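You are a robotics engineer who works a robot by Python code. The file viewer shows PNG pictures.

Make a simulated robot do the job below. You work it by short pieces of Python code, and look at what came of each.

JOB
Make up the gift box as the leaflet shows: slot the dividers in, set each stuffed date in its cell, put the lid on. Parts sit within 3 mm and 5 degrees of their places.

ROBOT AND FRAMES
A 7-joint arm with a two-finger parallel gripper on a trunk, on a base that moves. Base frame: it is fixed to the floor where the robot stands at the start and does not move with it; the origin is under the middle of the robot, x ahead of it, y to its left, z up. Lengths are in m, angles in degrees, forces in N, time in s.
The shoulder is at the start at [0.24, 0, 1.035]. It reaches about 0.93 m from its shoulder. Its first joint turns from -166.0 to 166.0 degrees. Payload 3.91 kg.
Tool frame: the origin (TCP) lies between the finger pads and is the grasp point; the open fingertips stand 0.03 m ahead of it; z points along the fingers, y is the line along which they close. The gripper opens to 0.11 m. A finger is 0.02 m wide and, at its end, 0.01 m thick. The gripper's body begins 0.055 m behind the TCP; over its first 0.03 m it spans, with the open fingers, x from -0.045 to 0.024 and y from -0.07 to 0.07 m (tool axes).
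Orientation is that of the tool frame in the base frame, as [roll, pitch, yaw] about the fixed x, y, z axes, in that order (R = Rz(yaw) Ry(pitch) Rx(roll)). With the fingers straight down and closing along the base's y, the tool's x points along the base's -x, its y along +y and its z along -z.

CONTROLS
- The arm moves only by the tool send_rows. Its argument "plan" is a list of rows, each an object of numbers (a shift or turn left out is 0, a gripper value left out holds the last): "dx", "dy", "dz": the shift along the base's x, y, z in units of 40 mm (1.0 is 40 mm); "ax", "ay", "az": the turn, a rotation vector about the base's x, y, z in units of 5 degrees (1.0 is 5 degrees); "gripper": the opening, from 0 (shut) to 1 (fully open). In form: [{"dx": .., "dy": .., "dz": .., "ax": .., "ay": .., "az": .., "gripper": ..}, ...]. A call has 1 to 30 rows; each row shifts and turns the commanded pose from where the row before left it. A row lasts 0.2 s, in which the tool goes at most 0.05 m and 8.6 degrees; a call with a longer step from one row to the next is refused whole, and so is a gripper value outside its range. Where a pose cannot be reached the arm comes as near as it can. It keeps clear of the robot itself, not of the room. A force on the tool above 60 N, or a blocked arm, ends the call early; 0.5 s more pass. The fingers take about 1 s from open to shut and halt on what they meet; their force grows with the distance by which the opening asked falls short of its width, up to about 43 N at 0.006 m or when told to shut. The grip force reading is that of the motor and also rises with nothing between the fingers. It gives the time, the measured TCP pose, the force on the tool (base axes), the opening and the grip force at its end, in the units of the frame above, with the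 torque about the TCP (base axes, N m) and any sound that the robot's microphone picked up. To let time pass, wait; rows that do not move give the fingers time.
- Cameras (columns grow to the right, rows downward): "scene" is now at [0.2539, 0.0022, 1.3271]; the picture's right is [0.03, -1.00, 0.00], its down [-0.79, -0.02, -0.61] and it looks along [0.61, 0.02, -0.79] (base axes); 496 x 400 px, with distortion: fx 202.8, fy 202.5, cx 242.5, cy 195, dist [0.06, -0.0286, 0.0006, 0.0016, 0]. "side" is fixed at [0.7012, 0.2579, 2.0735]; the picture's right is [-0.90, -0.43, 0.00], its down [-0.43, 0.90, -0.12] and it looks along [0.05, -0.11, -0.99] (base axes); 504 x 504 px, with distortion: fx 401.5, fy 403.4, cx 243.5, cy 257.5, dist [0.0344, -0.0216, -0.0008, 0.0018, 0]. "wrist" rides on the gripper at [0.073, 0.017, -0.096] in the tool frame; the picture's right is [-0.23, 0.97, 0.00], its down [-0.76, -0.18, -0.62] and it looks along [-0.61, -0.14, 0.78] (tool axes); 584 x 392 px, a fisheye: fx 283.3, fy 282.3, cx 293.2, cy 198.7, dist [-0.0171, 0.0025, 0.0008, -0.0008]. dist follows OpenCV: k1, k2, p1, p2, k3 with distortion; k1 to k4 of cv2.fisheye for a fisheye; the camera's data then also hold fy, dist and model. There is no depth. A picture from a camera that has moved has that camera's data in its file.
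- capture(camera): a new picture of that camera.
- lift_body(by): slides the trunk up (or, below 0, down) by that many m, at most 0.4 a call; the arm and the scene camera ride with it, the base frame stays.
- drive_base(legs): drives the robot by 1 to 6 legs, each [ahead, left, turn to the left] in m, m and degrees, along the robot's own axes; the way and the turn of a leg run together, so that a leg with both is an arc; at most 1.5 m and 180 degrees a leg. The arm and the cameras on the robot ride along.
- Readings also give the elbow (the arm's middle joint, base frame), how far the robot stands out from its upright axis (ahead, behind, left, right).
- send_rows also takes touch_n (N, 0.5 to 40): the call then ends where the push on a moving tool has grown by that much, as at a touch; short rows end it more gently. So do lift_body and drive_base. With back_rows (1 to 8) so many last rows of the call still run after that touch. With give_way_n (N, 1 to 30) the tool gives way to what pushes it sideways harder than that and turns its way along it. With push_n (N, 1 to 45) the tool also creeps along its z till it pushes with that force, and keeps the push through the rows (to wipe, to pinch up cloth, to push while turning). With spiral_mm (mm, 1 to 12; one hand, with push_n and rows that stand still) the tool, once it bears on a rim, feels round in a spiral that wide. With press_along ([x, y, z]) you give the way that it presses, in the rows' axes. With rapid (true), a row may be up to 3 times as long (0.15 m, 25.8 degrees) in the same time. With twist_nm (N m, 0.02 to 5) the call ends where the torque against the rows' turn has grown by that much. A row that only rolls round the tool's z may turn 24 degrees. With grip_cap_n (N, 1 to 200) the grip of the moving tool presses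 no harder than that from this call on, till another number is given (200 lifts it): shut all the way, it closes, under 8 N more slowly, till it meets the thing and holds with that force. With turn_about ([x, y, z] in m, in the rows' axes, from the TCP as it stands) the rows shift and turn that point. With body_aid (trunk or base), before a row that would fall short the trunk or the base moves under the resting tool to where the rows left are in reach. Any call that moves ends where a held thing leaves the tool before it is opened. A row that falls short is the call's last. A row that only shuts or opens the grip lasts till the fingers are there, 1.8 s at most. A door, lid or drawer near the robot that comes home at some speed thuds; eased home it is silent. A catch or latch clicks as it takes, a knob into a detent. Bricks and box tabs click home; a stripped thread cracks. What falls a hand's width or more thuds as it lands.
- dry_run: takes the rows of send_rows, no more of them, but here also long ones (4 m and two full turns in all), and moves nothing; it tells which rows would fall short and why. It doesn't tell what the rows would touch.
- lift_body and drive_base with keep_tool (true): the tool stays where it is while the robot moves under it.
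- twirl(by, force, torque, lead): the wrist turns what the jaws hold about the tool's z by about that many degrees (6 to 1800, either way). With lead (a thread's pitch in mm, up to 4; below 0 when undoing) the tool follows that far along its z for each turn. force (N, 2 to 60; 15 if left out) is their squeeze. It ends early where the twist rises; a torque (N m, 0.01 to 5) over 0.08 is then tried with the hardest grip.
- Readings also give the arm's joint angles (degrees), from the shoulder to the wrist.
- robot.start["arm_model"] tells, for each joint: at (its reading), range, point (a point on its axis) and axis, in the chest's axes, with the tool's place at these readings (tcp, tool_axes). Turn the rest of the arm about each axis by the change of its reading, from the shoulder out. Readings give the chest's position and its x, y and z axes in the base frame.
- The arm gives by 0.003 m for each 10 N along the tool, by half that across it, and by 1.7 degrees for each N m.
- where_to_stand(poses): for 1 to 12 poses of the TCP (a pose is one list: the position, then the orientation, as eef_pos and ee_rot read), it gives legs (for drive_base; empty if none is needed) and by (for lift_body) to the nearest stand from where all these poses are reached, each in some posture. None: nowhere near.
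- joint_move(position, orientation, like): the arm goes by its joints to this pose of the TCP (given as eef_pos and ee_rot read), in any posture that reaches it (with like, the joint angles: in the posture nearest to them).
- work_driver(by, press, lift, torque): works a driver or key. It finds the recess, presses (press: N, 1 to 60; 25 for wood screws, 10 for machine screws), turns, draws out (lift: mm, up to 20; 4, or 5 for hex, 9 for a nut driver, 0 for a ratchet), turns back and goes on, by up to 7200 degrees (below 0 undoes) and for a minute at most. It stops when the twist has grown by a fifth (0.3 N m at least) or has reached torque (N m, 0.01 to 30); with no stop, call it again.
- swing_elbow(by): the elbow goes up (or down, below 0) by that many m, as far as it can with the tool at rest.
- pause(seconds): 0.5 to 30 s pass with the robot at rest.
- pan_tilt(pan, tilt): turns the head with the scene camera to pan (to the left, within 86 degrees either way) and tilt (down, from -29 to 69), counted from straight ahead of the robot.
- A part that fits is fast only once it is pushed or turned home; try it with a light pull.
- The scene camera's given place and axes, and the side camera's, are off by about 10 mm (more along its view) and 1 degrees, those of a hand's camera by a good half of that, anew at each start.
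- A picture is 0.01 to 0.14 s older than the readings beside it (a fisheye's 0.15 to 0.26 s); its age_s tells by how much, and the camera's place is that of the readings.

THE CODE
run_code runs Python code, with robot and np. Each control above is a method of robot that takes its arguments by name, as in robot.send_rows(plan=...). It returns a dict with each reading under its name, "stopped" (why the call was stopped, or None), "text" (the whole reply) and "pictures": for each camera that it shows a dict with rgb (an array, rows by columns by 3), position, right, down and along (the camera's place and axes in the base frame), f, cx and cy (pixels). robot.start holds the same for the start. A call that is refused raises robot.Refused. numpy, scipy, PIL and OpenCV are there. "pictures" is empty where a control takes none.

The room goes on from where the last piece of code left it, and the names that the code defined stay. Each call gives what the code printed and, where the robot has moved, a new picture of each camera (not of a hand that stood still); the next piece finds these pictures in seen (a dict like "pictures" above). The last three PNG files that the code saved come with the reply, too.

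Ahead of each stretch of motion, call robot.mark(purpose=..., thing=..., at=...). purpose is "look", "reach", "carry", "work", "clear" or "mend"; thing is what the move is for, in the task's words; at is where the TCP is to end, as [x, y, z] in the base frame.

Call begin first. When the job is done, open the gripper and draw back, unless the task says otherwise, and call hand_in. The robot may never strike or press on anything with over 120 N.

Request:
begin()

```text
The code runs in /workdir/runs/start0.
time_s: 0.0
eef_pos: [0.3448, 0.3349, 1.0938]
ee_rot: [179.9, 0.0, 180.0]
force: [1.4, -0.9, -1.0]
moment: [0.0, 0.01, -0.02]
opening: 0.1099
grip_force: 0.0
joint angles: [-8.2, 109.4, -58.0, 116.5, -57.0, 107.4, -44.5]
elbow: [0.5642, 0.0786, 1.1719]
trunk travel left (down, up): [-0.55, 0.132]
robot x, y, heading: [-0.0001, 0.0033, 0.1]
stands out: [0.64, 0.34, 0.405, 0.34]
chest position: [0.14, -0.0004, 1.0346]
chest axes: [[1.0, 0.0, 0.0], [0.0, 1.0, 0.0], [0.0, 0.0, 1.0]]
head pan, tilt: [1.5, 52.4]
at 0 s; pictures: scene, wrist, side
```

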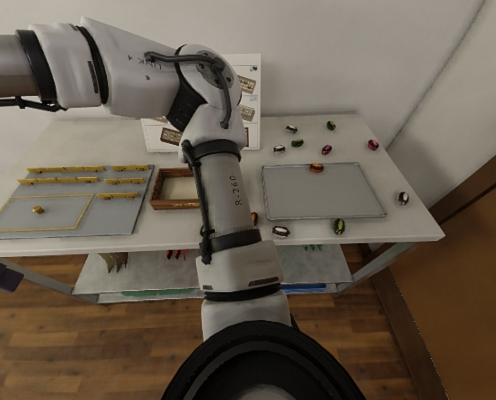

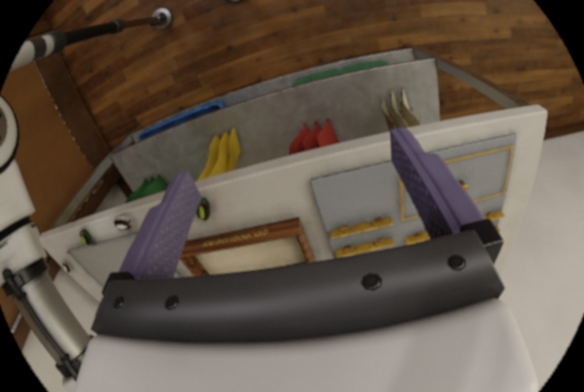

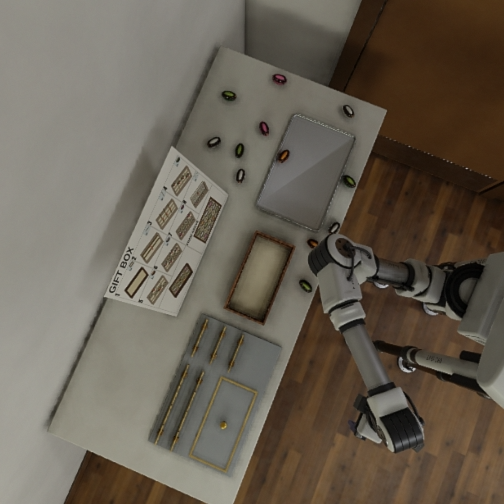

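```python
import cv2, json
from PIL import Image
st=robot.start
print(st.keys())
print(st['text'])
print(st['arm_model'])
for k,p in st['pictures'].items():
    print(k,{a:b for a,b in p.items() if a!='rgb'})
def up(img,box,s,name):
    x0,y0,x1,y1=box
    im=Image.fromarray(img[y0:y1,x0:x1]).resize((int((x1-x0)*s),int((y1-y0)*s)),Image.BICUBIC); im.save(name)
P=st['pictures']
up(P['side']['rgb'],(90,135,240,325),6,'a.png')
up(P['side']['rgb'],(140,40,400,490),2.5,'b.png')
up(P['scene']['rgb'],(0,40,496,280),3,'c.png')
```

```text
dict_keys(['stopped', 'text', 'time_s', 'eef_pos', 'ee_rot', 'force', 'moment', 'opening', 'grip_force', 'joint angles', 'elbow', 'trunk travel left (down, up)', 'robot x, y, heading', 'stands out', 'chest position', 'chest axes', 'head pan, tilt', 'pictures', 'arm_model'])
time_s: 0.0
eef_pos: [0.3448, 0.3349, 1.0938]
ee_rot: [179.9, 0.0, 180.0]
force: [1.4, -0.9, -1.0]
moment: [0.0, 0.01, -0.02]
opening: 0.1099
grip_force: 0.0
joint angles: [-8.2, 109.4, -58.0, 116.5, -57.0, 107.4, -44.5]
elbow: [0.5642, 0.0786, 1.1719]
trunk travel left (down, up): [-0.55, 0.132]
robot x, y, heading: [-0.0001, 0.0033, 0.1]
stands out: [0.64, 0.34, 0.405, 0.34]
chest position: [0.14, -0.0004, 1.0346]
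chest axes: [[1.0, 0.0, 0.0], [0.0, 1.0, 0.0], [0.0, 0.0, 1.0]]
head pan, tilt: [1.5, 52.4]
{'at': [-8.23, 109.4, -58.02, 116.48, -56.97, 107.38, -44.51], 'range': [[-164.0, 164.0], [-66.0, 124.0], [-147.0, 147.0], [2.0, 147.0], [-164.0, 164.0], [-115.0, 115.0], [-172.0, 172.0]], 'point': [[0.1, 0.0, 0.1], [0.1, 0.0, 0.0], [0.2008, 0.0146, 0.0359], [0.4256, 0.0773, 0.1372], [0.372, 0.1714, 0.19], [0.2054, 0.3352, 0.2632], [0.2054, 0.3352, 0.1932]], 'axis': [[0.0, 0.0, -1.0], [0.1431, -0.9897, 0.0], [0.9335, 0.135, 0.3322], [-0.2031, -0.5645, 0.8001], [-0.6807, 0.6687, 0.299], [-0.7008, -0.7134, 0.0], [-0.0003, 0.0002, -1.0]], 'slides': [False, False, False, False, False, False, False], 'tcp': [0.2054, 0.3352, 0.0582], 'tool_axes': [[-1.0, -0.0003, 0.0003], [-0.0003, 1.0, 0.0002], [-0.0003, 0.0002, -1.0]]}
scene {'position': array([0.2539, 0.0022, 1.3271]), 'right': array([ 0.0256, -0.9997,  0.    ]), 'down': array([-0.7917, -0.0203, -0.6106]), 'along': array([ 0.6104,  0.0157, -0.7919]), 'f': 202.8, 'cx': 242.5, 'cy': 195.0, 'fy': 202.5, 'dist': array([ 0.06  , -0.0286,  0.0006,  0.0016,  0.    ]), 'model': 'radial', 'age_s': 0.04}
wrist {'position': array([0.274 , 0.3518, 1.1884]), 'right': array([2.251e-01, 9.743e-01, 1.000e-04]), 'down': array([ 0.7621, -0.1762,  0.623 ]), 'along': array([ 0.6069, -0.1401, -0.7822]), 'f': 283.3, 'cx': 293.2, 'cy': 198.7, 'fy': 282.3, 'dist': array([-0.0171,  0.0025,  0.0008, -0.0008]), 'model': 'fisheye', 'age_s': 0.216}
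side {'position': array([0.7012, 0.2579, 2.0735]), 'right': array([-0.9013, -0.4332,  0.    ]), 'down': array([-0.4302,  0.895 , -0.118 ]), 'along': array([ 0.0511, -0.1063, -0.993 ]), 'f': 401.5, 'cx': 243.5, 'cy': 257.5, 'fy': 403.4, 'dist': array([ 0.0344, -0.0216, -0.0008,  0.0018,  0.    ]), 'model': 'radial', 'age_s': 0.068}
at 0 s; pictures: a.png, b.png, c.png
```

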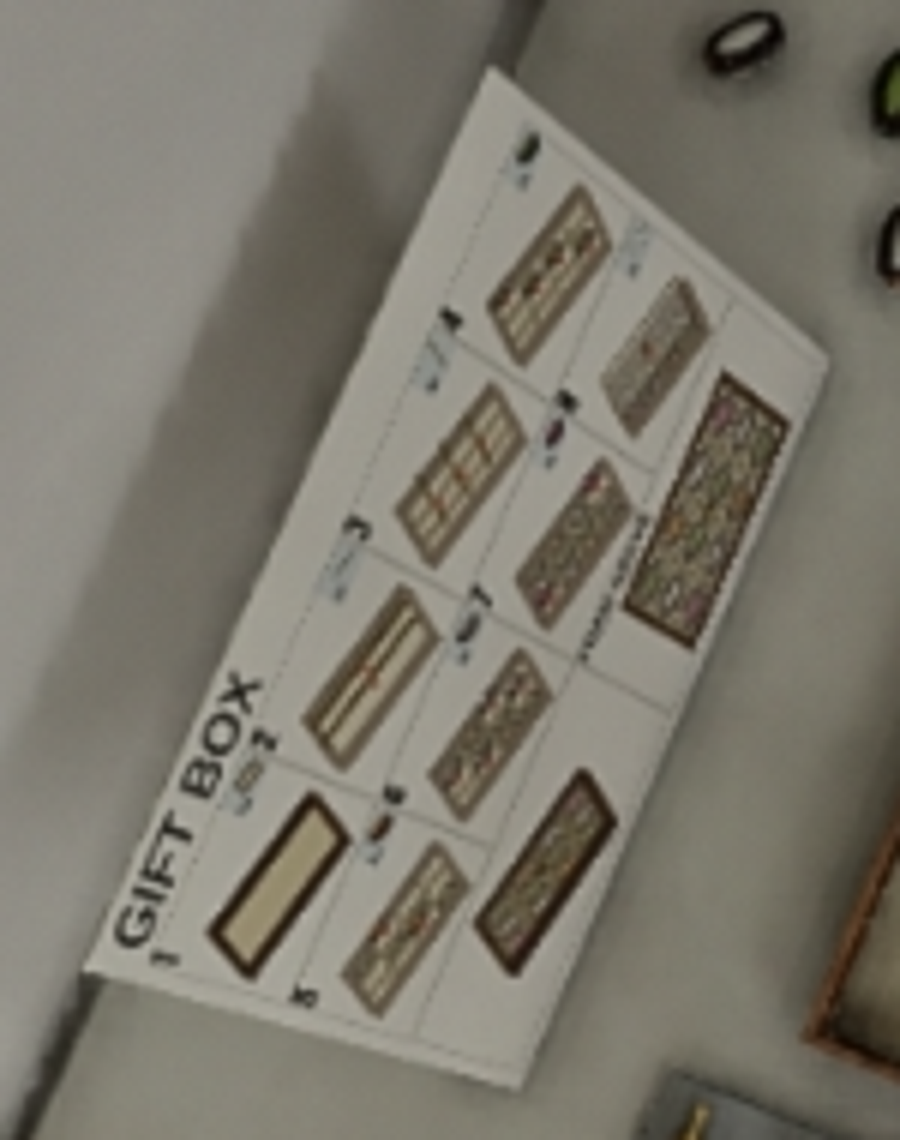

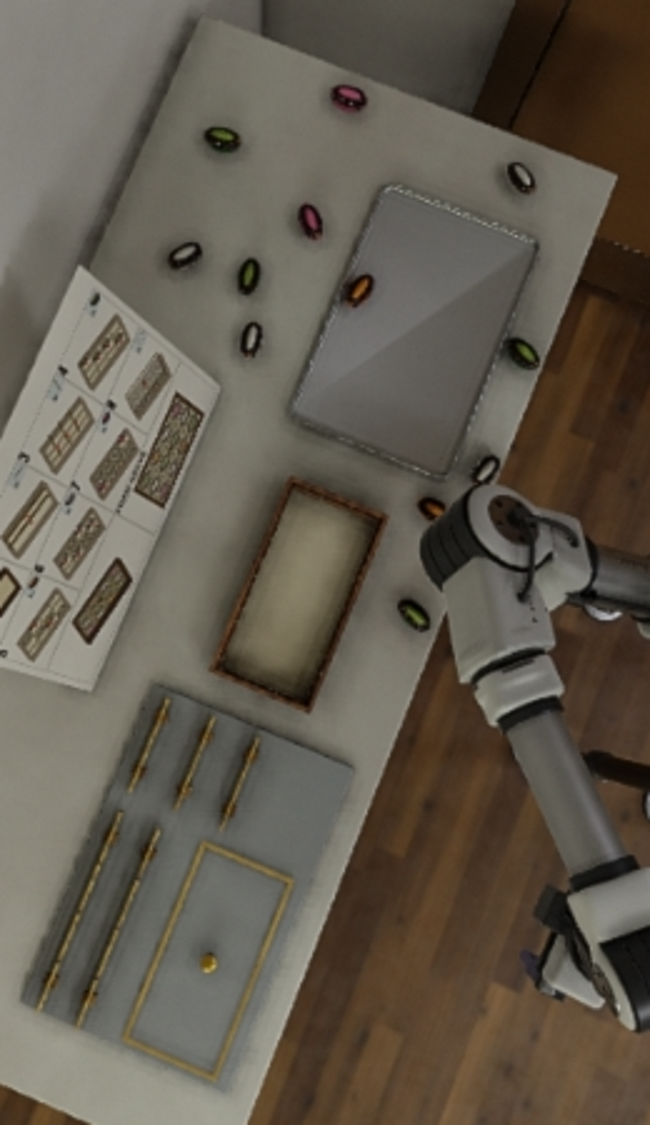

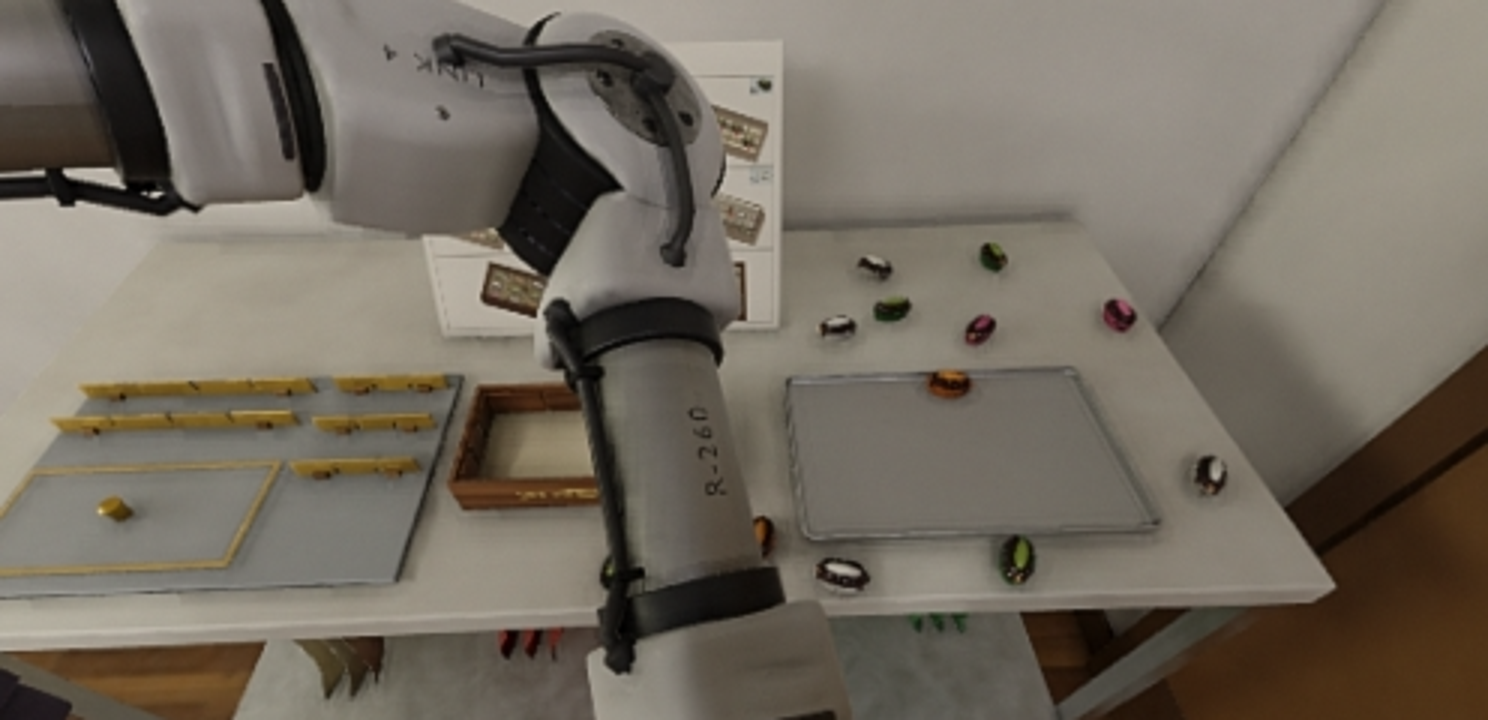

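```python
from scipy.spatial.transform import Rotation as Rot
from scipy.optimize import least_squares
np.set_printoptions(precision=4,suppress=True,linewidth=160)
def KM(p): return np.array([[p['f'],0,p['cx']],[0,p['fy'],p['cy']],[0,0,1.]])
def RC(p):
    M=np.array([p['right'],p['down'],p['along']],float).T
    u,s,vt=np.linalg.svd(M); return u@vt
def proj(p,X):
    X=np.atleast_2d(np.array(X,float)); c=(X-p['position'])@RC(p)
    d=np.array(p['dist'],float)
    if p['model']=='fisheye':
        r=np.hypot(c[:,0],c[:,1]); th=np.arctan2(r,c[:,2])
        td=th*(1+d[0]*th**2+d[1]*th**4+d[2]*th**6+d[3]*th**8)
        x=td*c[:,0]/np.maximum(r,1e-12); y=td*c[:,1]/np.maximum(r,1e-12)
    else:
        a=c[:,0]/c[:,2]; b=c[:,1]/c[:,2]; r2=a*a+b*b
        k=1+d[0]*r2+d[1]*r2**2+d[4]*r2**3
        x=a*k+2*d[2]*a*b+d[3]*(r2+2*a*a); y=b*k+d[2]*(r2+2*b*b)+2*d[3]*a*b
    return np.stack([p['f']*x+p['cx'],p['fy']*y+p['cy']],1)
def ray(p,uv):
    uv=np.atleast_2d(np.array(uv,float)); d=np.array(p['dist'],float)
    if p['model']=='fisheye':
        x=(uv[:,0]-p['cx'])/p['f']; y=(uv[:,1]-p['cy'])/p['fy']; td=np.hypot(x,y); th=td.copy()
        for i in range(20): th=td/(1+d[0]*th**2+d[1]*th**4+d[2]*th**6+d[3]*th**8)
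        c=np.stack([np.sin(th)*x/np.maximum(td,1e-12),np.sin(th)*y/np.maximum(td,1e-12),np.cos(th)],1)
    else:
        n=cv2.undistortPoints(uv.reshape(-1,1,2),KM(p),d).reshape(-1,2)
        c=np.c_[n,np.ones(len(n))]; c/=np.linalg.norm(c,axis=1)[:,None]
    return c@RC(p).T
def onz(p,uv,z):
    r=ray(p,uv); t=(z-p['position'][2])/r[:,2]; return p['position']+r*t[:,None]
def tri(obs):
    A=np.zeros((3,3));b=np.zeros(3)
    for p,uv in obs:
        r=ray(p,uv)[0]; M=np.eye(3)-np.outer(r,r); A+=M;b+=M@p['position']
    X=np.linalg.solve(A,b)
    return X,[np.round(proj(p,X)[0]-uv,1) for p,uv in obs]
def unc(uv,box,s): return np.array([box[0]+(uv[0]+.5)/s-.5,box[1]+(uv[1]+.5)/s-.5])
bs=((140,40),2.5); cs=((0,40),3)
pairs={'pinkA':((349,97),(1119,314)),'greenA':((222,139),(992,256)),'whiteA':((521,177),(1209,474)),'pinkB':((310,221),(980,329)),'whiteB':((185,255),(875,267)),'greenB':((249,276),(892,308)),'whiteC':((251,339),(837,326)),'orangeA':((359,290),(950,383)),'greenC':((524,353),(1017,558)),'whiteD':((486,469),(842,574)),'knob':((209,963),(113,506)),'tablecorner':((616,176),(1335,587)),'boxFL':((309,711),(449,486)),'boxBL':((213,669),(480,385)),'matFR':((353,767),(396,581)),'matBR':((158,685),(463,375)),'leafBR':((220,386),(780,328)),'leafBL':((92,690),(443,336)),'leafTR':((81,266),(783,41)),'lidFR':((294,880),(228,566)),'lidBR':((203,843),(280,463))}
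for k,(a,b) in pairs.items():
    print(k,*tri([(P['side'],unc(a,*bs)),(P['scene'],unc(b,*cs))]))
```

```text
pinkA [ 0.9162 -0.4774  0.8064] [array([ 1.8, -2.3]), array([-2.8,  0.4])]
greenA [ 1.0449 -0.3492  0.8065] [array([ 1. , -1.8]), array([-1.7,  0.4])]
whiteA [ 0.6621 -0.4791  0.8009] [array([ 2.6, -2.5]), array([-4.5, -0.1])]
pinkB [ 0.8919 -0.3011  0.8004] [array([ 1.1, -1.9]), array([-2. ,  0.4])]
whiteB [ 1.0202 -0.1833  0.8049] [array([ 0.5, -1.2]), array([-1. ,  0.3])]
greenB [ 0.9326 -0.1959  0.8016] [array([ 0.6, -1.4]), array([-1.2,  0.3])]
whiteC [ 0.8935 -0.1199  0.8023] [array([ 0.5, -1.2]), array([-1.1,  0.3])]
orangeA [ 0.7939 -0.2449  0.7984] [array([ 1.1, -2. ]), array([-2.1,  0.3])]
greenC [ 0.5619 -0.2665  0.7868] [array([ 1.6, -2.2]), array([-3.1,  0.1])]
whiteD [ 0.5439 -0.1013  0.7765] [array([ 0.3, -0.8]), array([-0.9,  0.2])]
knob [0.5932 0.6115 0.8119] [array([1.7, 4. ]), array([ 5.1, -2. ])]
tablecorner [ 0.5445 -0.5458  0.7859] [array([ 3.9, -2.8]), array([-7. , -1.1])]
boxFL [0.6168 0.2893 0.8194] [array([0.5, 2.7]), array([ 2.7, -1.2])]
boxBL [0.7474 0.2924 0.832 ] [array([0.2, 1.8]), array([ 1.6, -0.6])]
matFR [0.5327 0.3293 0.7765] [array([0.9, 3. ]), array([ 3.3, -1.7])]
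matBR [0.8029 0.3413 0.7928] [array([0.2, 1.7]), array([ 1.5, -0.5])]
leafBR [ 0.9048 -0.0478  0.7888] [array([ 0.2, -0.8]), array([-0.7,  0.2])]
leafBL [0.8737 0.3847 0.7943] [array([0.2, 2.5]), array([ 2. , -0.6])]
leafTR [ 1.0459 -0.0338  1.0698] [array([ 0.5, -1.3]), array([-1. ,  0.4])]
lidFR [0.5403 0.4841 0.7911] [array([1.5, 3.7]), array([ 4.7, -2.2])]
lidBR [0.6627 0.4926 0.7939] [array([1. , 3.3]), array([ 3.5, -1.4])]
at 0 s; pictures: none, as the robot has not moved
```

```python
ims=[robot.capture(camera='side')['pictures']['side']['rgb'].astype(float) for i in range(6)]
print([np.abs(ims[0]-i).mean() for i in ims])
avg=np.mean(ims,0)
src=np.array([unc(u,(90,135),6) for u in [(84,970),(492,66),(830,357),(520,1090)]],np.float32)
W,H=1300,1000
Hm=cv2.getPerspectiveTransform(src,np.array([[0,0],[W,0],[W,H],[0,H]],np.float32))
o=cv2.warpPerspective(avg.astype(np.float32),Hm,(W,H),flags=cv2.INTER_LANCZOS4)
o=np.clip(o*1.45,0,255).astype(np.uint8)
Image.fromarray(o).save('a.png')
up(np.clip(avg*1.4,0,255).astype(np.uint8),(140,220,310,485),5,'b.png')
```

```text
[np.float64(0.0), np.float64(0.801292044595616), np.float64(0.8000020996052742), np.float64(0.8011686927857563), np.float64(0.8005676807760141), np.float64(0.7986491664567061)]
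at 0 s; pictures: a.png, b.png
```

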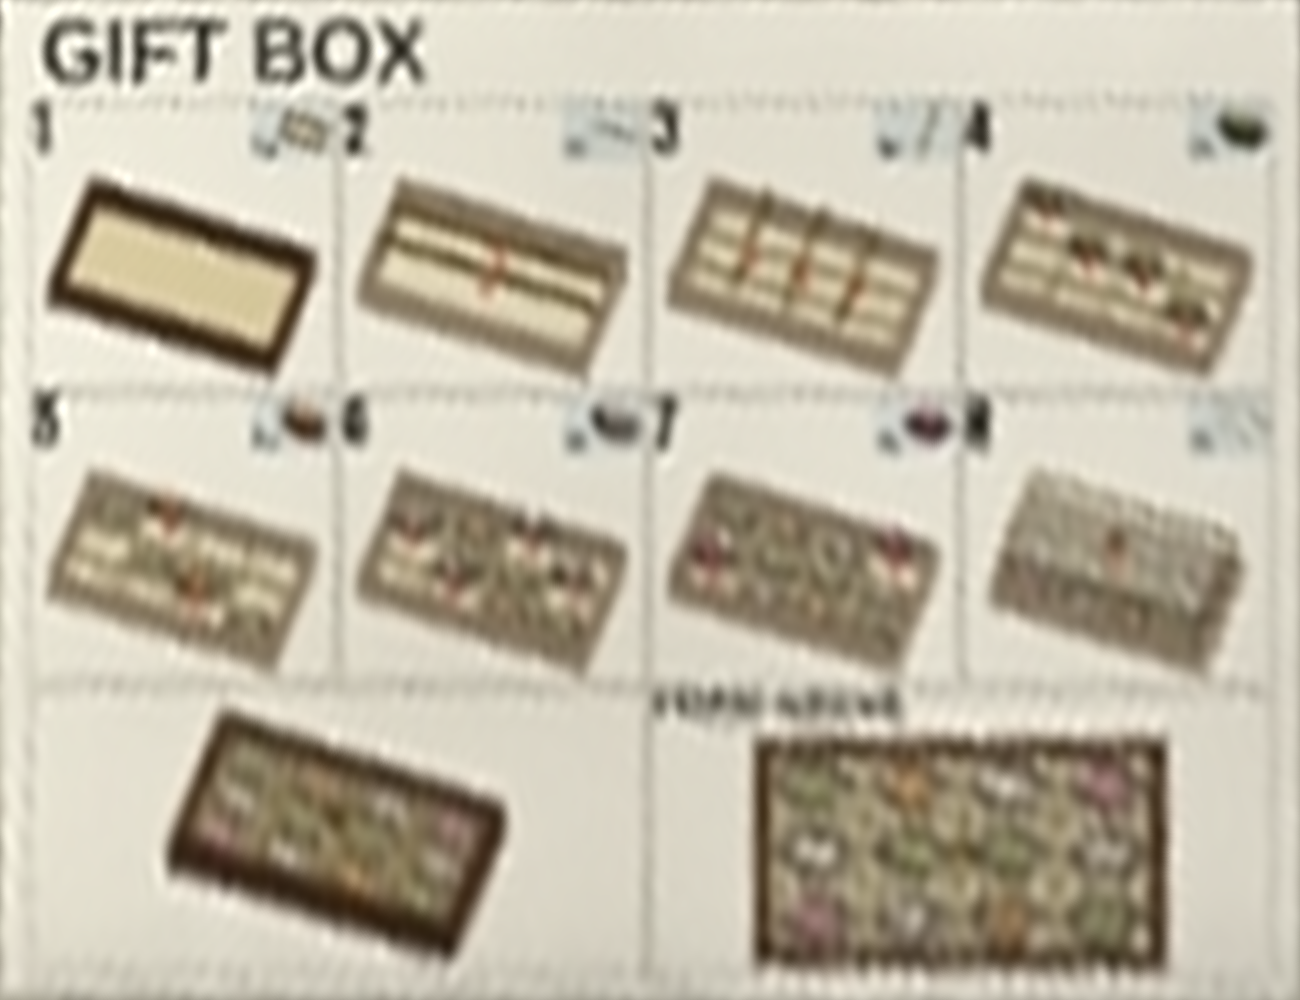

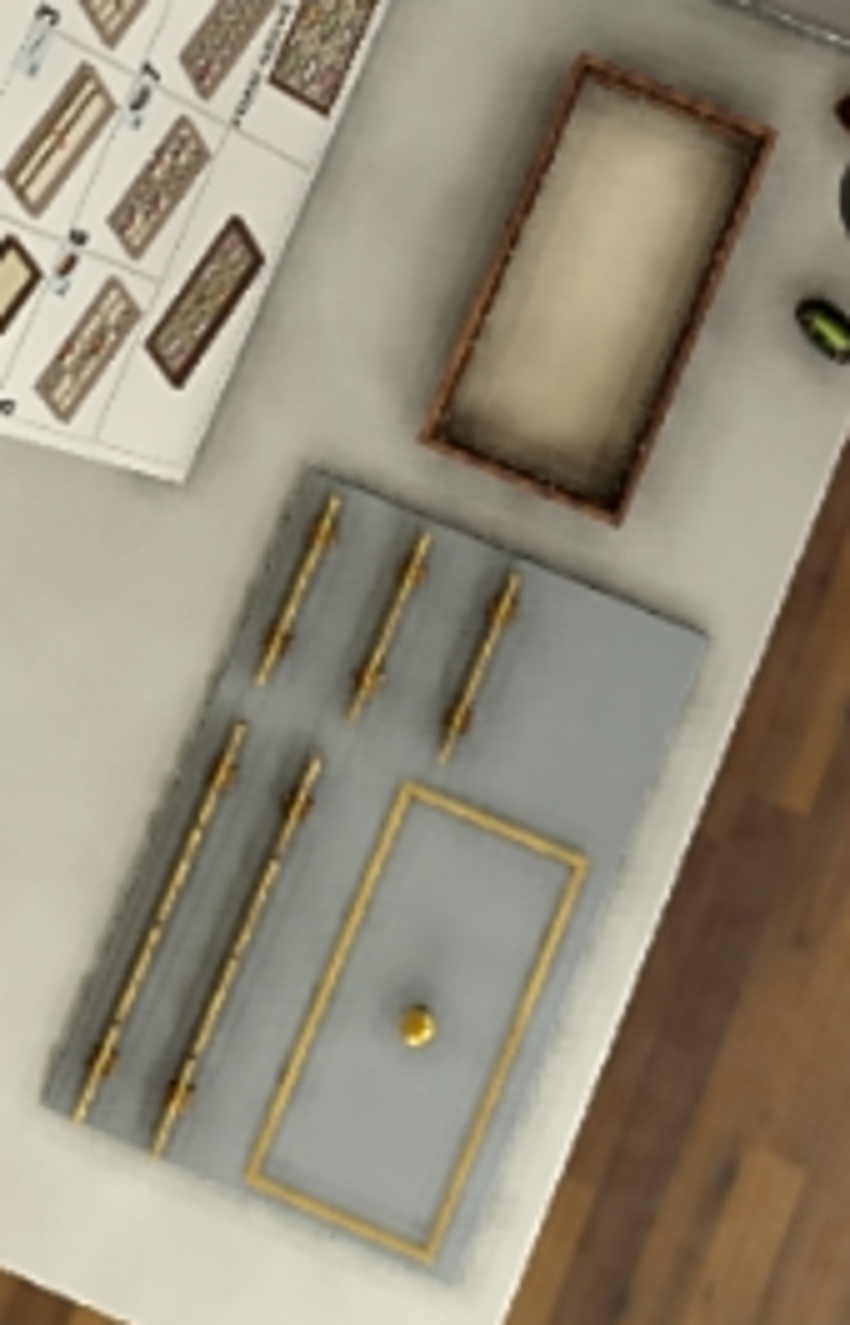

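```python
import time
def Rdown(phi):  # phi: azimuth of tool x in base frame (deg), fingers straight down
    return Rot.from_euler('xyz',[180,0,phi],degrees=True)
print(Rdown(90).as_matrix())
for poses in ([[0.78,0.61,0.83,180,0,90],[0.68,0.17,0.83,180,0,90],[0.68,0.17,0.83,180,0,180],[0.59,0.61,0.83,180,0,90]],
              [[1.045,-0.349,0.82,180,0,90],[0.916,-0.477,0.82,180,0,90],[0.72,0.26,0.83,180,0,90],[0.55,-0.1,0.82,180,0,90]],
              [[1.045,-0.349,0.82,180,0,90],[0.78,0.61,0.83,180,0,90]]):
    print(robot.where_to_stand(poses=poses)['text'])
# table front edge from the side camera
for uv in [(616,176),(445,600),(248,1120)]:
    print(onz(P['side'],unc(uv,*bs),0.78))
for uv in [(1335,587),(600,612),(10,640)]:
    print(onz(P['scene'],unc(uv,*cs),0.78))
for n,uv in dict(L1a=(243,722),L1b=(78,1122),L2a=(318,758),L2b=(155,1160),S1a=(336,495),S1b=(260,686),S2a=(427,535),S2b=(352,720),S3a=(517,573),S3b=(442,763),bBR=(583,53),bFR=(775,132),bFL=(618,526),bBL=(420,441),knob=(416,1026)).items():
    print(n,onz(P['side'],unc(uv,(140,220),5),0.815))
```

```text
[[ 0.  1.  0.]
 [ 1. -0. -0.]
 [ 0.  0. -1.]]
legs: [[0.15, 0.225, 0.0]]
by: 0.0
legs: [[0.15, -0.3, 0.0]]
by: 0.1
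legs: None
by: None
[[ 0.5515 -0.5349  0.78  ]]
[[0.5217 0.0806 0.78  ]]
[[0.4793 0.7532 0.78  ]]
[[ 0.5446 -0.5695  0.78  ]]
[[0.4965 0.1311 0.78  ]]
[[0.4587 0.6645 0.78  ]]
L1a [[0.7771 0.4904 0.815 ]]
L1b [[0.7622 0.7387 0.815 ]]
L2a [[0.7263 0.4896 0.815 ]]
L2b [[0.7112 0.7379 0.815 ]]
S1a [[0.7863 0.3435 0.815 ]]
S1b [[0.7773 0.4668 0.815 ]]
S2a [[0.7248 0.341  0.815 ]]
S2b [[0.7176 0.4605 0.815 ]]
S3a [[0.6647 0.3376 0.815 ]]
S3b [[0.6569 0.4595 0.815 ]]
bBR [[0.7673 0.0272 0.815 ]]
bFR [[0.6361 0.0203 0.815 ]]
bFL [[0.6207 0.2848 0.815 ]]
bBL [[0.7539 0.2913 0.815 ]]
knob [[0.6045 0.603  0.815 ]]
at 0 s; pictures: scene, wrist, side
```

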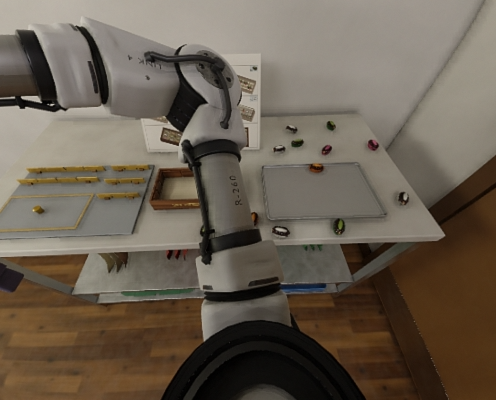

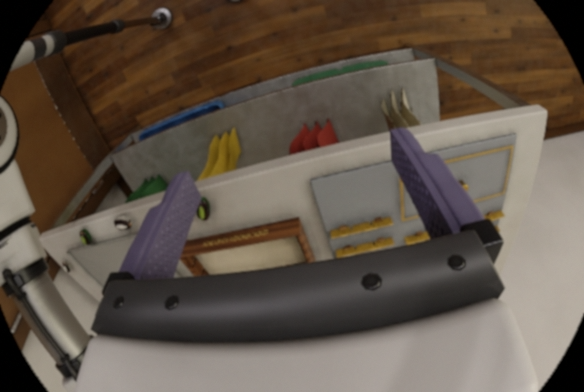

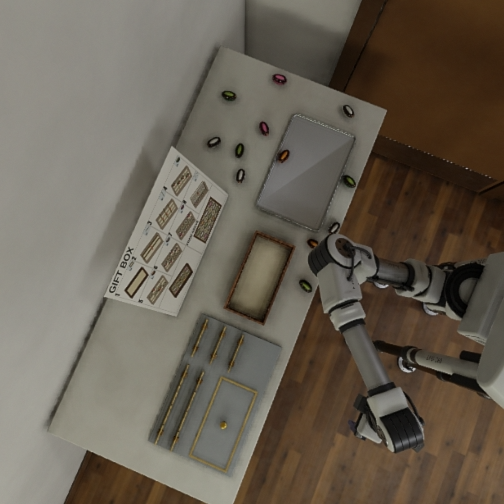

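```python
LOG=[]  # (tag, reading, picture)
def short(r): 
    print({k:r[k] for k in ['stopped','time_s','eef_pos','ee_rot','force','moment','opening','grip_force','joint angles'] if k in r}); 
    for l in r['text'].split('\n'):
        if not any(l.startswith(k) for k in ['time_s','eef_pos','ee_rot','force:','moment','opening','grip_force','joint angles','elbow','trunk','robot x','stands','chest','head']): print('   ',l)
def snap(tag,cam='wrist',n=4):
    rs=[robot.capture(camera=cam) for i in range(n)]
    p=dict(rs[-1]['pictures'][cam]); p['rgb']=np.mean([r['pictures'][cam]['rgb'].astype(np.float32) for r in rs],0)
    p['read']={k:v for k,v in rs[-1].items() if k!='pictures'}
    PIC[tag]=p; return p
PIC={}
snap('w0'); snap('sc0','scene'); snap('sd0','side')
print(PIC['w0']['read'])
robot.mark(purpose='reach',thing='long divider',at=[0.719,0.614,0.83])
r=robot.drive_base(legs=[[0.05,0.27,0]]); print(r['text'])
```

```text
{'stopped': None, 'text': 'taken', 'taken': ''}
time_s: 3.0
eef_pos: [0.3942, 0.6109, 1.0933]
ee_rot: [179.9, 0.0, 180.0]
force: [-1.1, 0.2, -1.1]
moment: [-0.04, -0.01, -0.02]
opening: 0.1099
grip_force: 0.1
joint angles: [-8.2, 109.4, -58.0, 116.5, -57.0, 107.4, -44.5]
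elbow: [0.6149, 0.3499, 1.1712]
trunk travel left (down, up): [-0.55, 0.132]
robot x, y, heading: [0.0503, 0.2755, 0.0]
stands out: [0.64, 0.34, 0.405, 0.34]
chest position: [0.1894, 0.2743, 1.0354]
chest axes: [[1.0, 0.0, 0.0001], [0.0, 1.0, -0.0002], [-0.0001, 0.0002, 1.0]]
head pan, tilt: [1.5, 52.4]
at 3 s; pictures: scene, wrist, side
```

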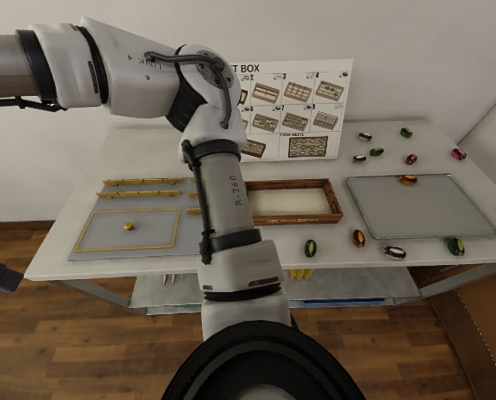

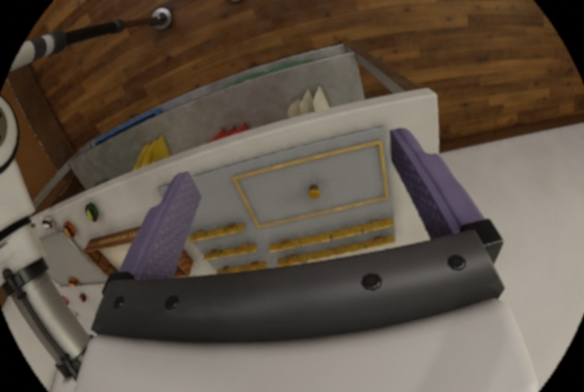

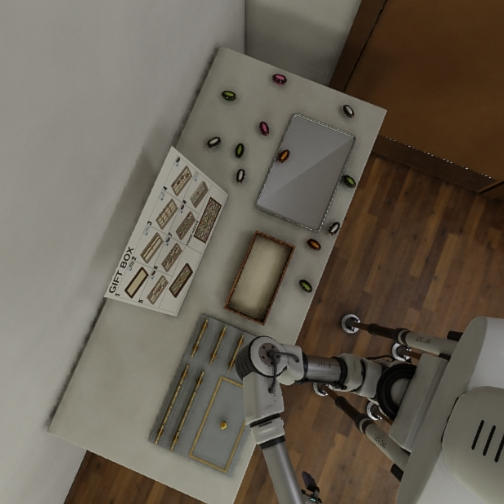

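```python
from scipy.spatial.transform import Slerp
from scipy.interpolate import CubicSpline
class S: pass
S.p=np.array([0.3945,0.6102,1.0934]); S.R=Rdown(180); S.g=1.0; S.last=r
def rows_from(ps,Rs,gs):
    rows=[];p=S.p;R=S.R
    for q,Q,g in zip(ps,Rs,gs):
        d=(q-p)/0.04; a=np.degrees((Q*R.inv()).as_rotvec())/5
        rows.append(dict(dx=float(d[0]),dy=float(d[1]),dz=float(d[2]),ax=float(a[0]),ay=float(a[1]),az=float(a[2]),gripper=float(np.clip(g,0,1))))
        p,R=q,Q
    return rows
def plan(wps,R=None,w=None,v=0.035,rot=(0,1),gr=(0,1),rad=0.04,n=None,wmax=7.5):
    """polyline with rounded corners, eased; rot / gr: share of the way over which the hand turns / the fingers move"""
    pts=[S.p]+[np.array(x,float) for x in wps]
    dense=[pts[0]]
    for i in range(1,len(pts)-1):
        a,b,c=pts[i-1],pts[i],pts[i+1]
        la=np.linalg.norm(b-a);lc=np.linalg.norm(c-b)
        ra=min(rad,la*(0.5 if i>1 else 0.7));rc=min(rad,lc*(0.5 if i<len(pts)-2 else 0.7))
        A=b+(a-b)/la*ra;C=b+(c-b)/lc*rc
        for t in np.linspace(0,1,15): dense.append((1-t)**2*A+2*t*(1-t)*b+t*t*C)
    dense.append(pts[-1]);dense=np.array(dense)
    s=np.r_[0,np.cumsum(np.linalg.norm(np.diff(dense,axis=0),axis=1)+1e-9)];L=s[-1]
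    R=S.R if R is None else R; g1=S.g if w is None else w/0.11
    rv=(R*S.R.inv()).as_rotvec();ang=np.degrees(np.linalg.norm(rv))
    N=n or max(2,int(np.ceil(L/v))+2)
    while True:
        k=np.arange(N); sp=np.minimum(1,np.minimum((k+0.7)/2.5,(N-k-0.5)/3.0)); u=np.cumsum(sp)/sp.sum()
        fr=np.clip((u-rot[0])/(rot[1]-rot[0]),0,1)
        if np.max(np.diff(np.r_[0,fr]))*ang<=wmax and np.max(np.diff(np.r_[0,u]))*L<=0.048: break
        N+=1
    ps=np.stack([np.interp(u*L,s,dense[:,j]) for j in range(3)],1)
    Rs=[Rot.from_rotvec(rv*f)*S.R for f in fr]
    gs=S.g+(g1-S.g)*np.clip((u-gr[0])/(gr[1]-gr[0]),0,1)
    return ps,Rs,gs
HIST=[]
def run(pl,quiet=False,**kw):
    ps,Rs,gs=pl
    for i in range(0,len(ps),30):
        rows=rows_from(ps[i:i+30],Rs[i:i+30],gs[i:i+30])
        r=robot.send_rows(plan=rows,**kw); S.last=r
        j=min(i+30,len(ps))-1
        S.g=gs[j]
        if r['stopped']:
            S.p=np.array(r['eef_pos']);S.R=Rot.from_euler('xyz',r['ee_rot'],degrees=True); break
        S.p=ps[j].copy();S.R=Rs[j]
    Rm=Rot.from_euler('xyz',r['ee_rot'],degrees=True)
    HIST.append((S.p.copy(),S.R,{k:v for k,v in r.items() if k!='pictures'}))
    if not quiet:
        short(r); print('   err mm',np.round((np.array(r['eef_pos'])-S.p)*1000,1),'deg',np.round(np.degrees((Rm*S.R.inv()).as_rotvec()),2))
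    return r
def go(wps,R=None,w=None,kw={},quiet=False,**k): return run(plan(wps,R,w,**k),quiet=quiet,**kw)
def dry(pl): print(robot.dry_run(plan=rows_from(*pl))['text'])
def snap(tag,cam='wrist',n=4):
    rs=[robot.capture(camera=cam) for i in range(n)]
    p=dict(rs[-1]['pictures'][cam]); p['rgb']=np.mean([r['pictures'][cam]['rgb'].astype(np.float32) for r in rs],0)
    p['cp']=S.p.copy();p['cR']=S.R; p['read']={k:v for k,v in S.last.items() if k!='pictures'}
    PIC[tag]=p; return p
def show(tag,box=None,s=2.5,name='a.png',gain=1.3):
    im=np.clip(PIC[tag]['rgb']*gain,0,255).astype(np.uint8)
    if box is None: box=(0,0,im.shape[1],im.shape[0])
    up(im,box,s,name)
snap('w1');snap('sc1','scene');snap('sd1','side')
dry(plan([[0.715,0.614,0.92]],Rdown(93.3),0.04))
r=go([[0.59,0.612,0.99]],Rdown(145),0.07)
snap('w2'); show('w2'); show('sc1',(230,50,400,270),5,'b.png')
```

```text
every row is in reach
{'stopped': None, 'time_s': 5.8, 'eef_pos': [0.5904, 0.6128, 0.9894], 'ee_rot': [179.9, -0.1, 145.1], 'force': [-0.1, 0.1, 0.5], 'moment': [-0.04, 0.02, 0.03], 'opening': 0.0702, 'grip_force': 0.0, 'joint angles': [8.1, 103.5, -75.7, 108.4, -72.6, 98.8, -41.8]}
    joints allow a turn about the tool's z of: [220.0, -130.0]
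   err mm [ 0.4  0.8 -0.6] deg [0.14 0.02 0.1 ]
at 6 s; pictures: scene, wrist, side, a.png, b.png
```

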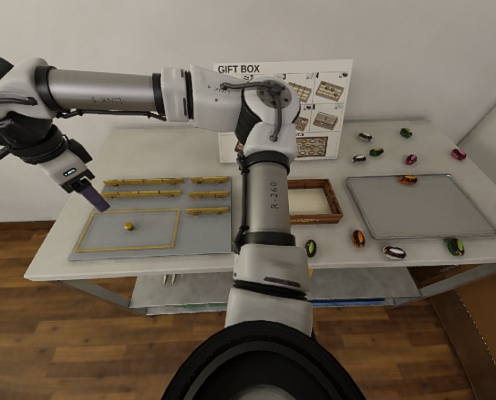

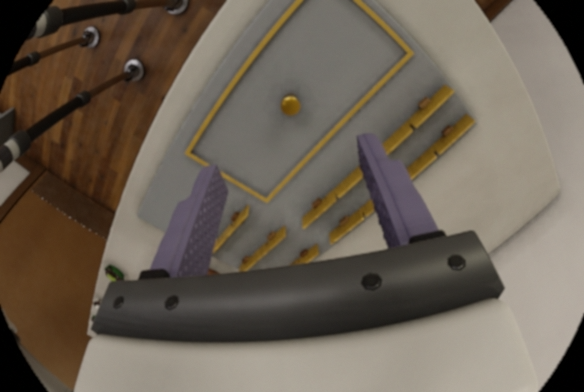

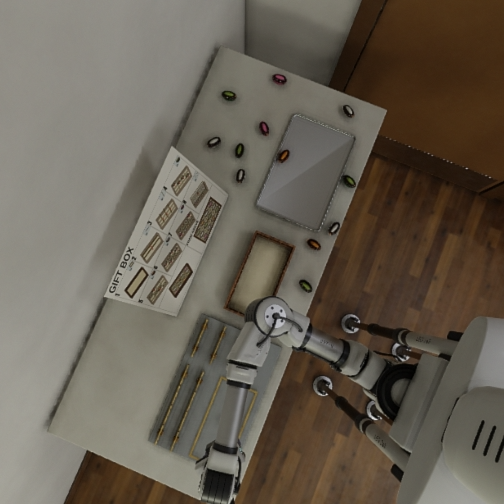

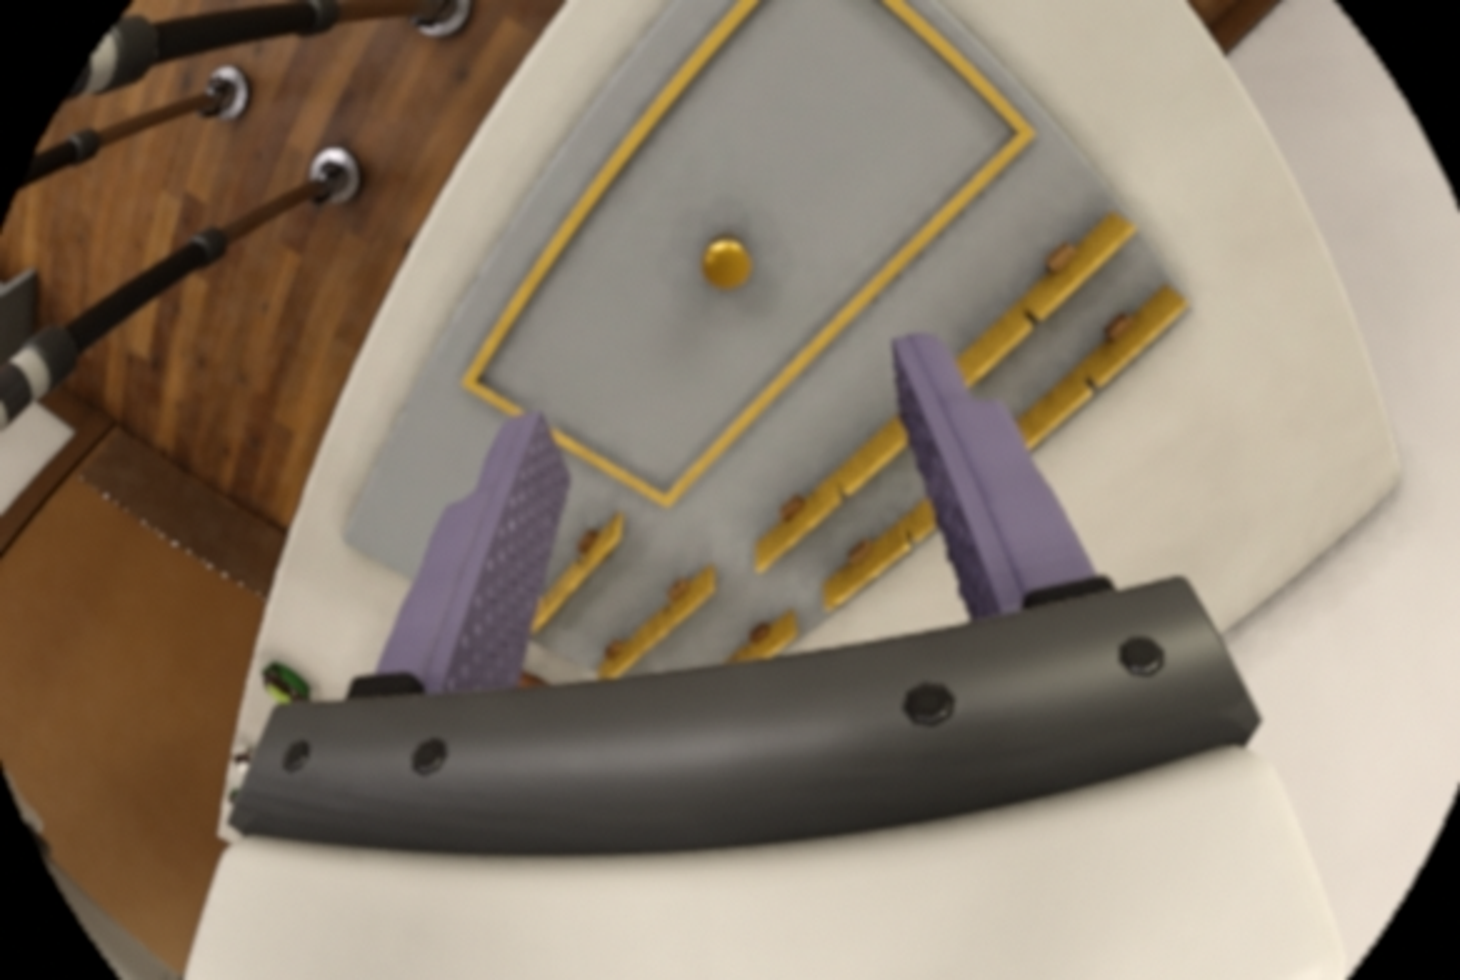

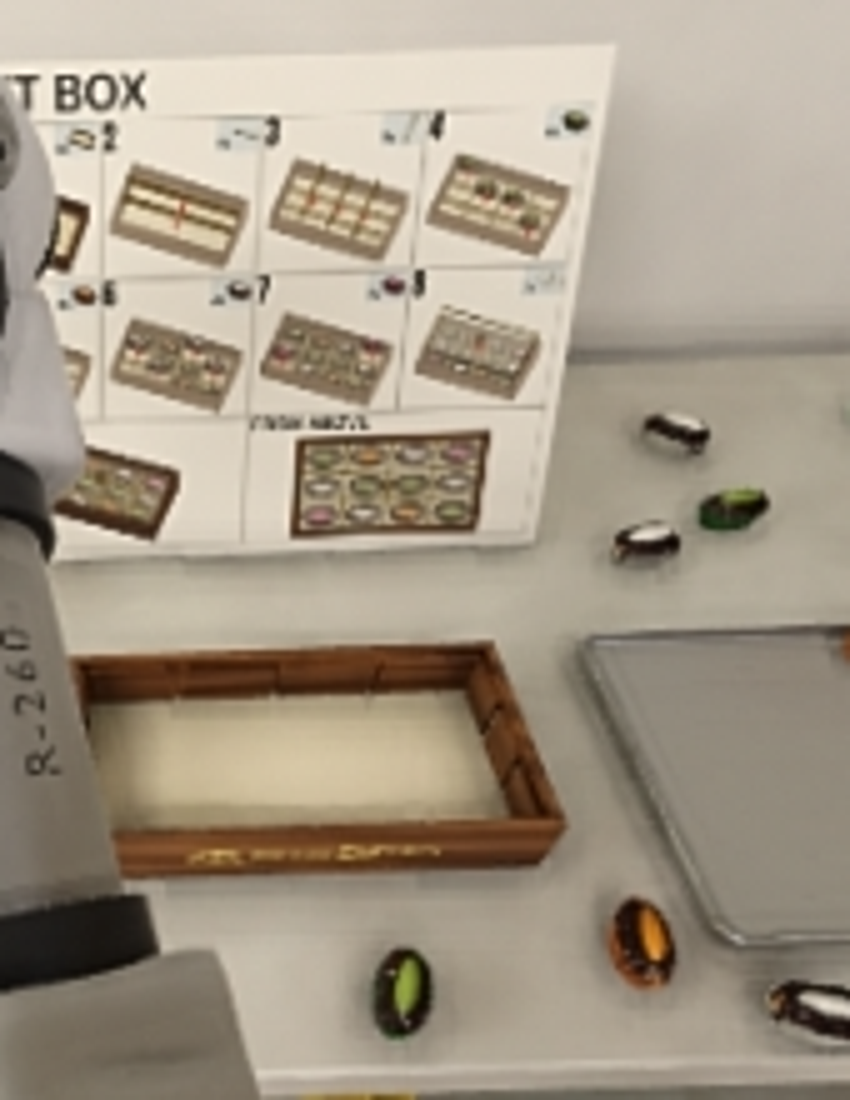

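```python
snap('sc2','scene')
r=go([[0.685,0.613,0.935]],Rdown(110),0.05)
snap('w3'); show('w3',name='a.png')
r=go([[0.712,0.614,0.89]],Rdown(93.3),0.036)
snap('w4'); show('w4',name='b.png'); snap('sc4','scene'); snap('sd4','side')
```

```text
{'stopped': None, 'time_s': 8.0, 'eef_pos': [0.685, 0.6128, 0.9357], 'ee_rot': [-179.9, 0.1, 110.1], 'force': [0.5, -0.5, 0.0], 'moment': [-0.01, 0.0, -0.01], 'opening': 0.0555, 'grip_force': 0.0, 'joint angles': [8.9, 101.4, -84.9, 96.8, -78.0, 93.8, -21.4]}
    joints allow a turn about the tool's z of: [200.0, -150.0]
   err mm [ 0.  -0.2  0.7] deg [-0.13  0.06  0.1 ]
{'stopped': None, 'time_s': 9.6, 'eef_pos': [0.7121, 0.6143, 0.8886], 'ee_rot': [179.9, 0.1, 93.1], 'force': [0.2, 0.6, -0.3], 'moment': [-0.06, -0.01, 0.03], 'opening': 0.0403, 'grip_force': 0.0, 'joint angles': [8.2, 98.8, -89.9, 93.5, -81.3, 89.8, -7.9]}
    joints allow a turn about the tool's z of: [190.0, -160.0]
   err mm [ 0.1  0.3 -1.4] deg [-0.09 -0.11 -0.2 ]
at 10 s; pictures: scene, wrist, side, a.png, b.png
```

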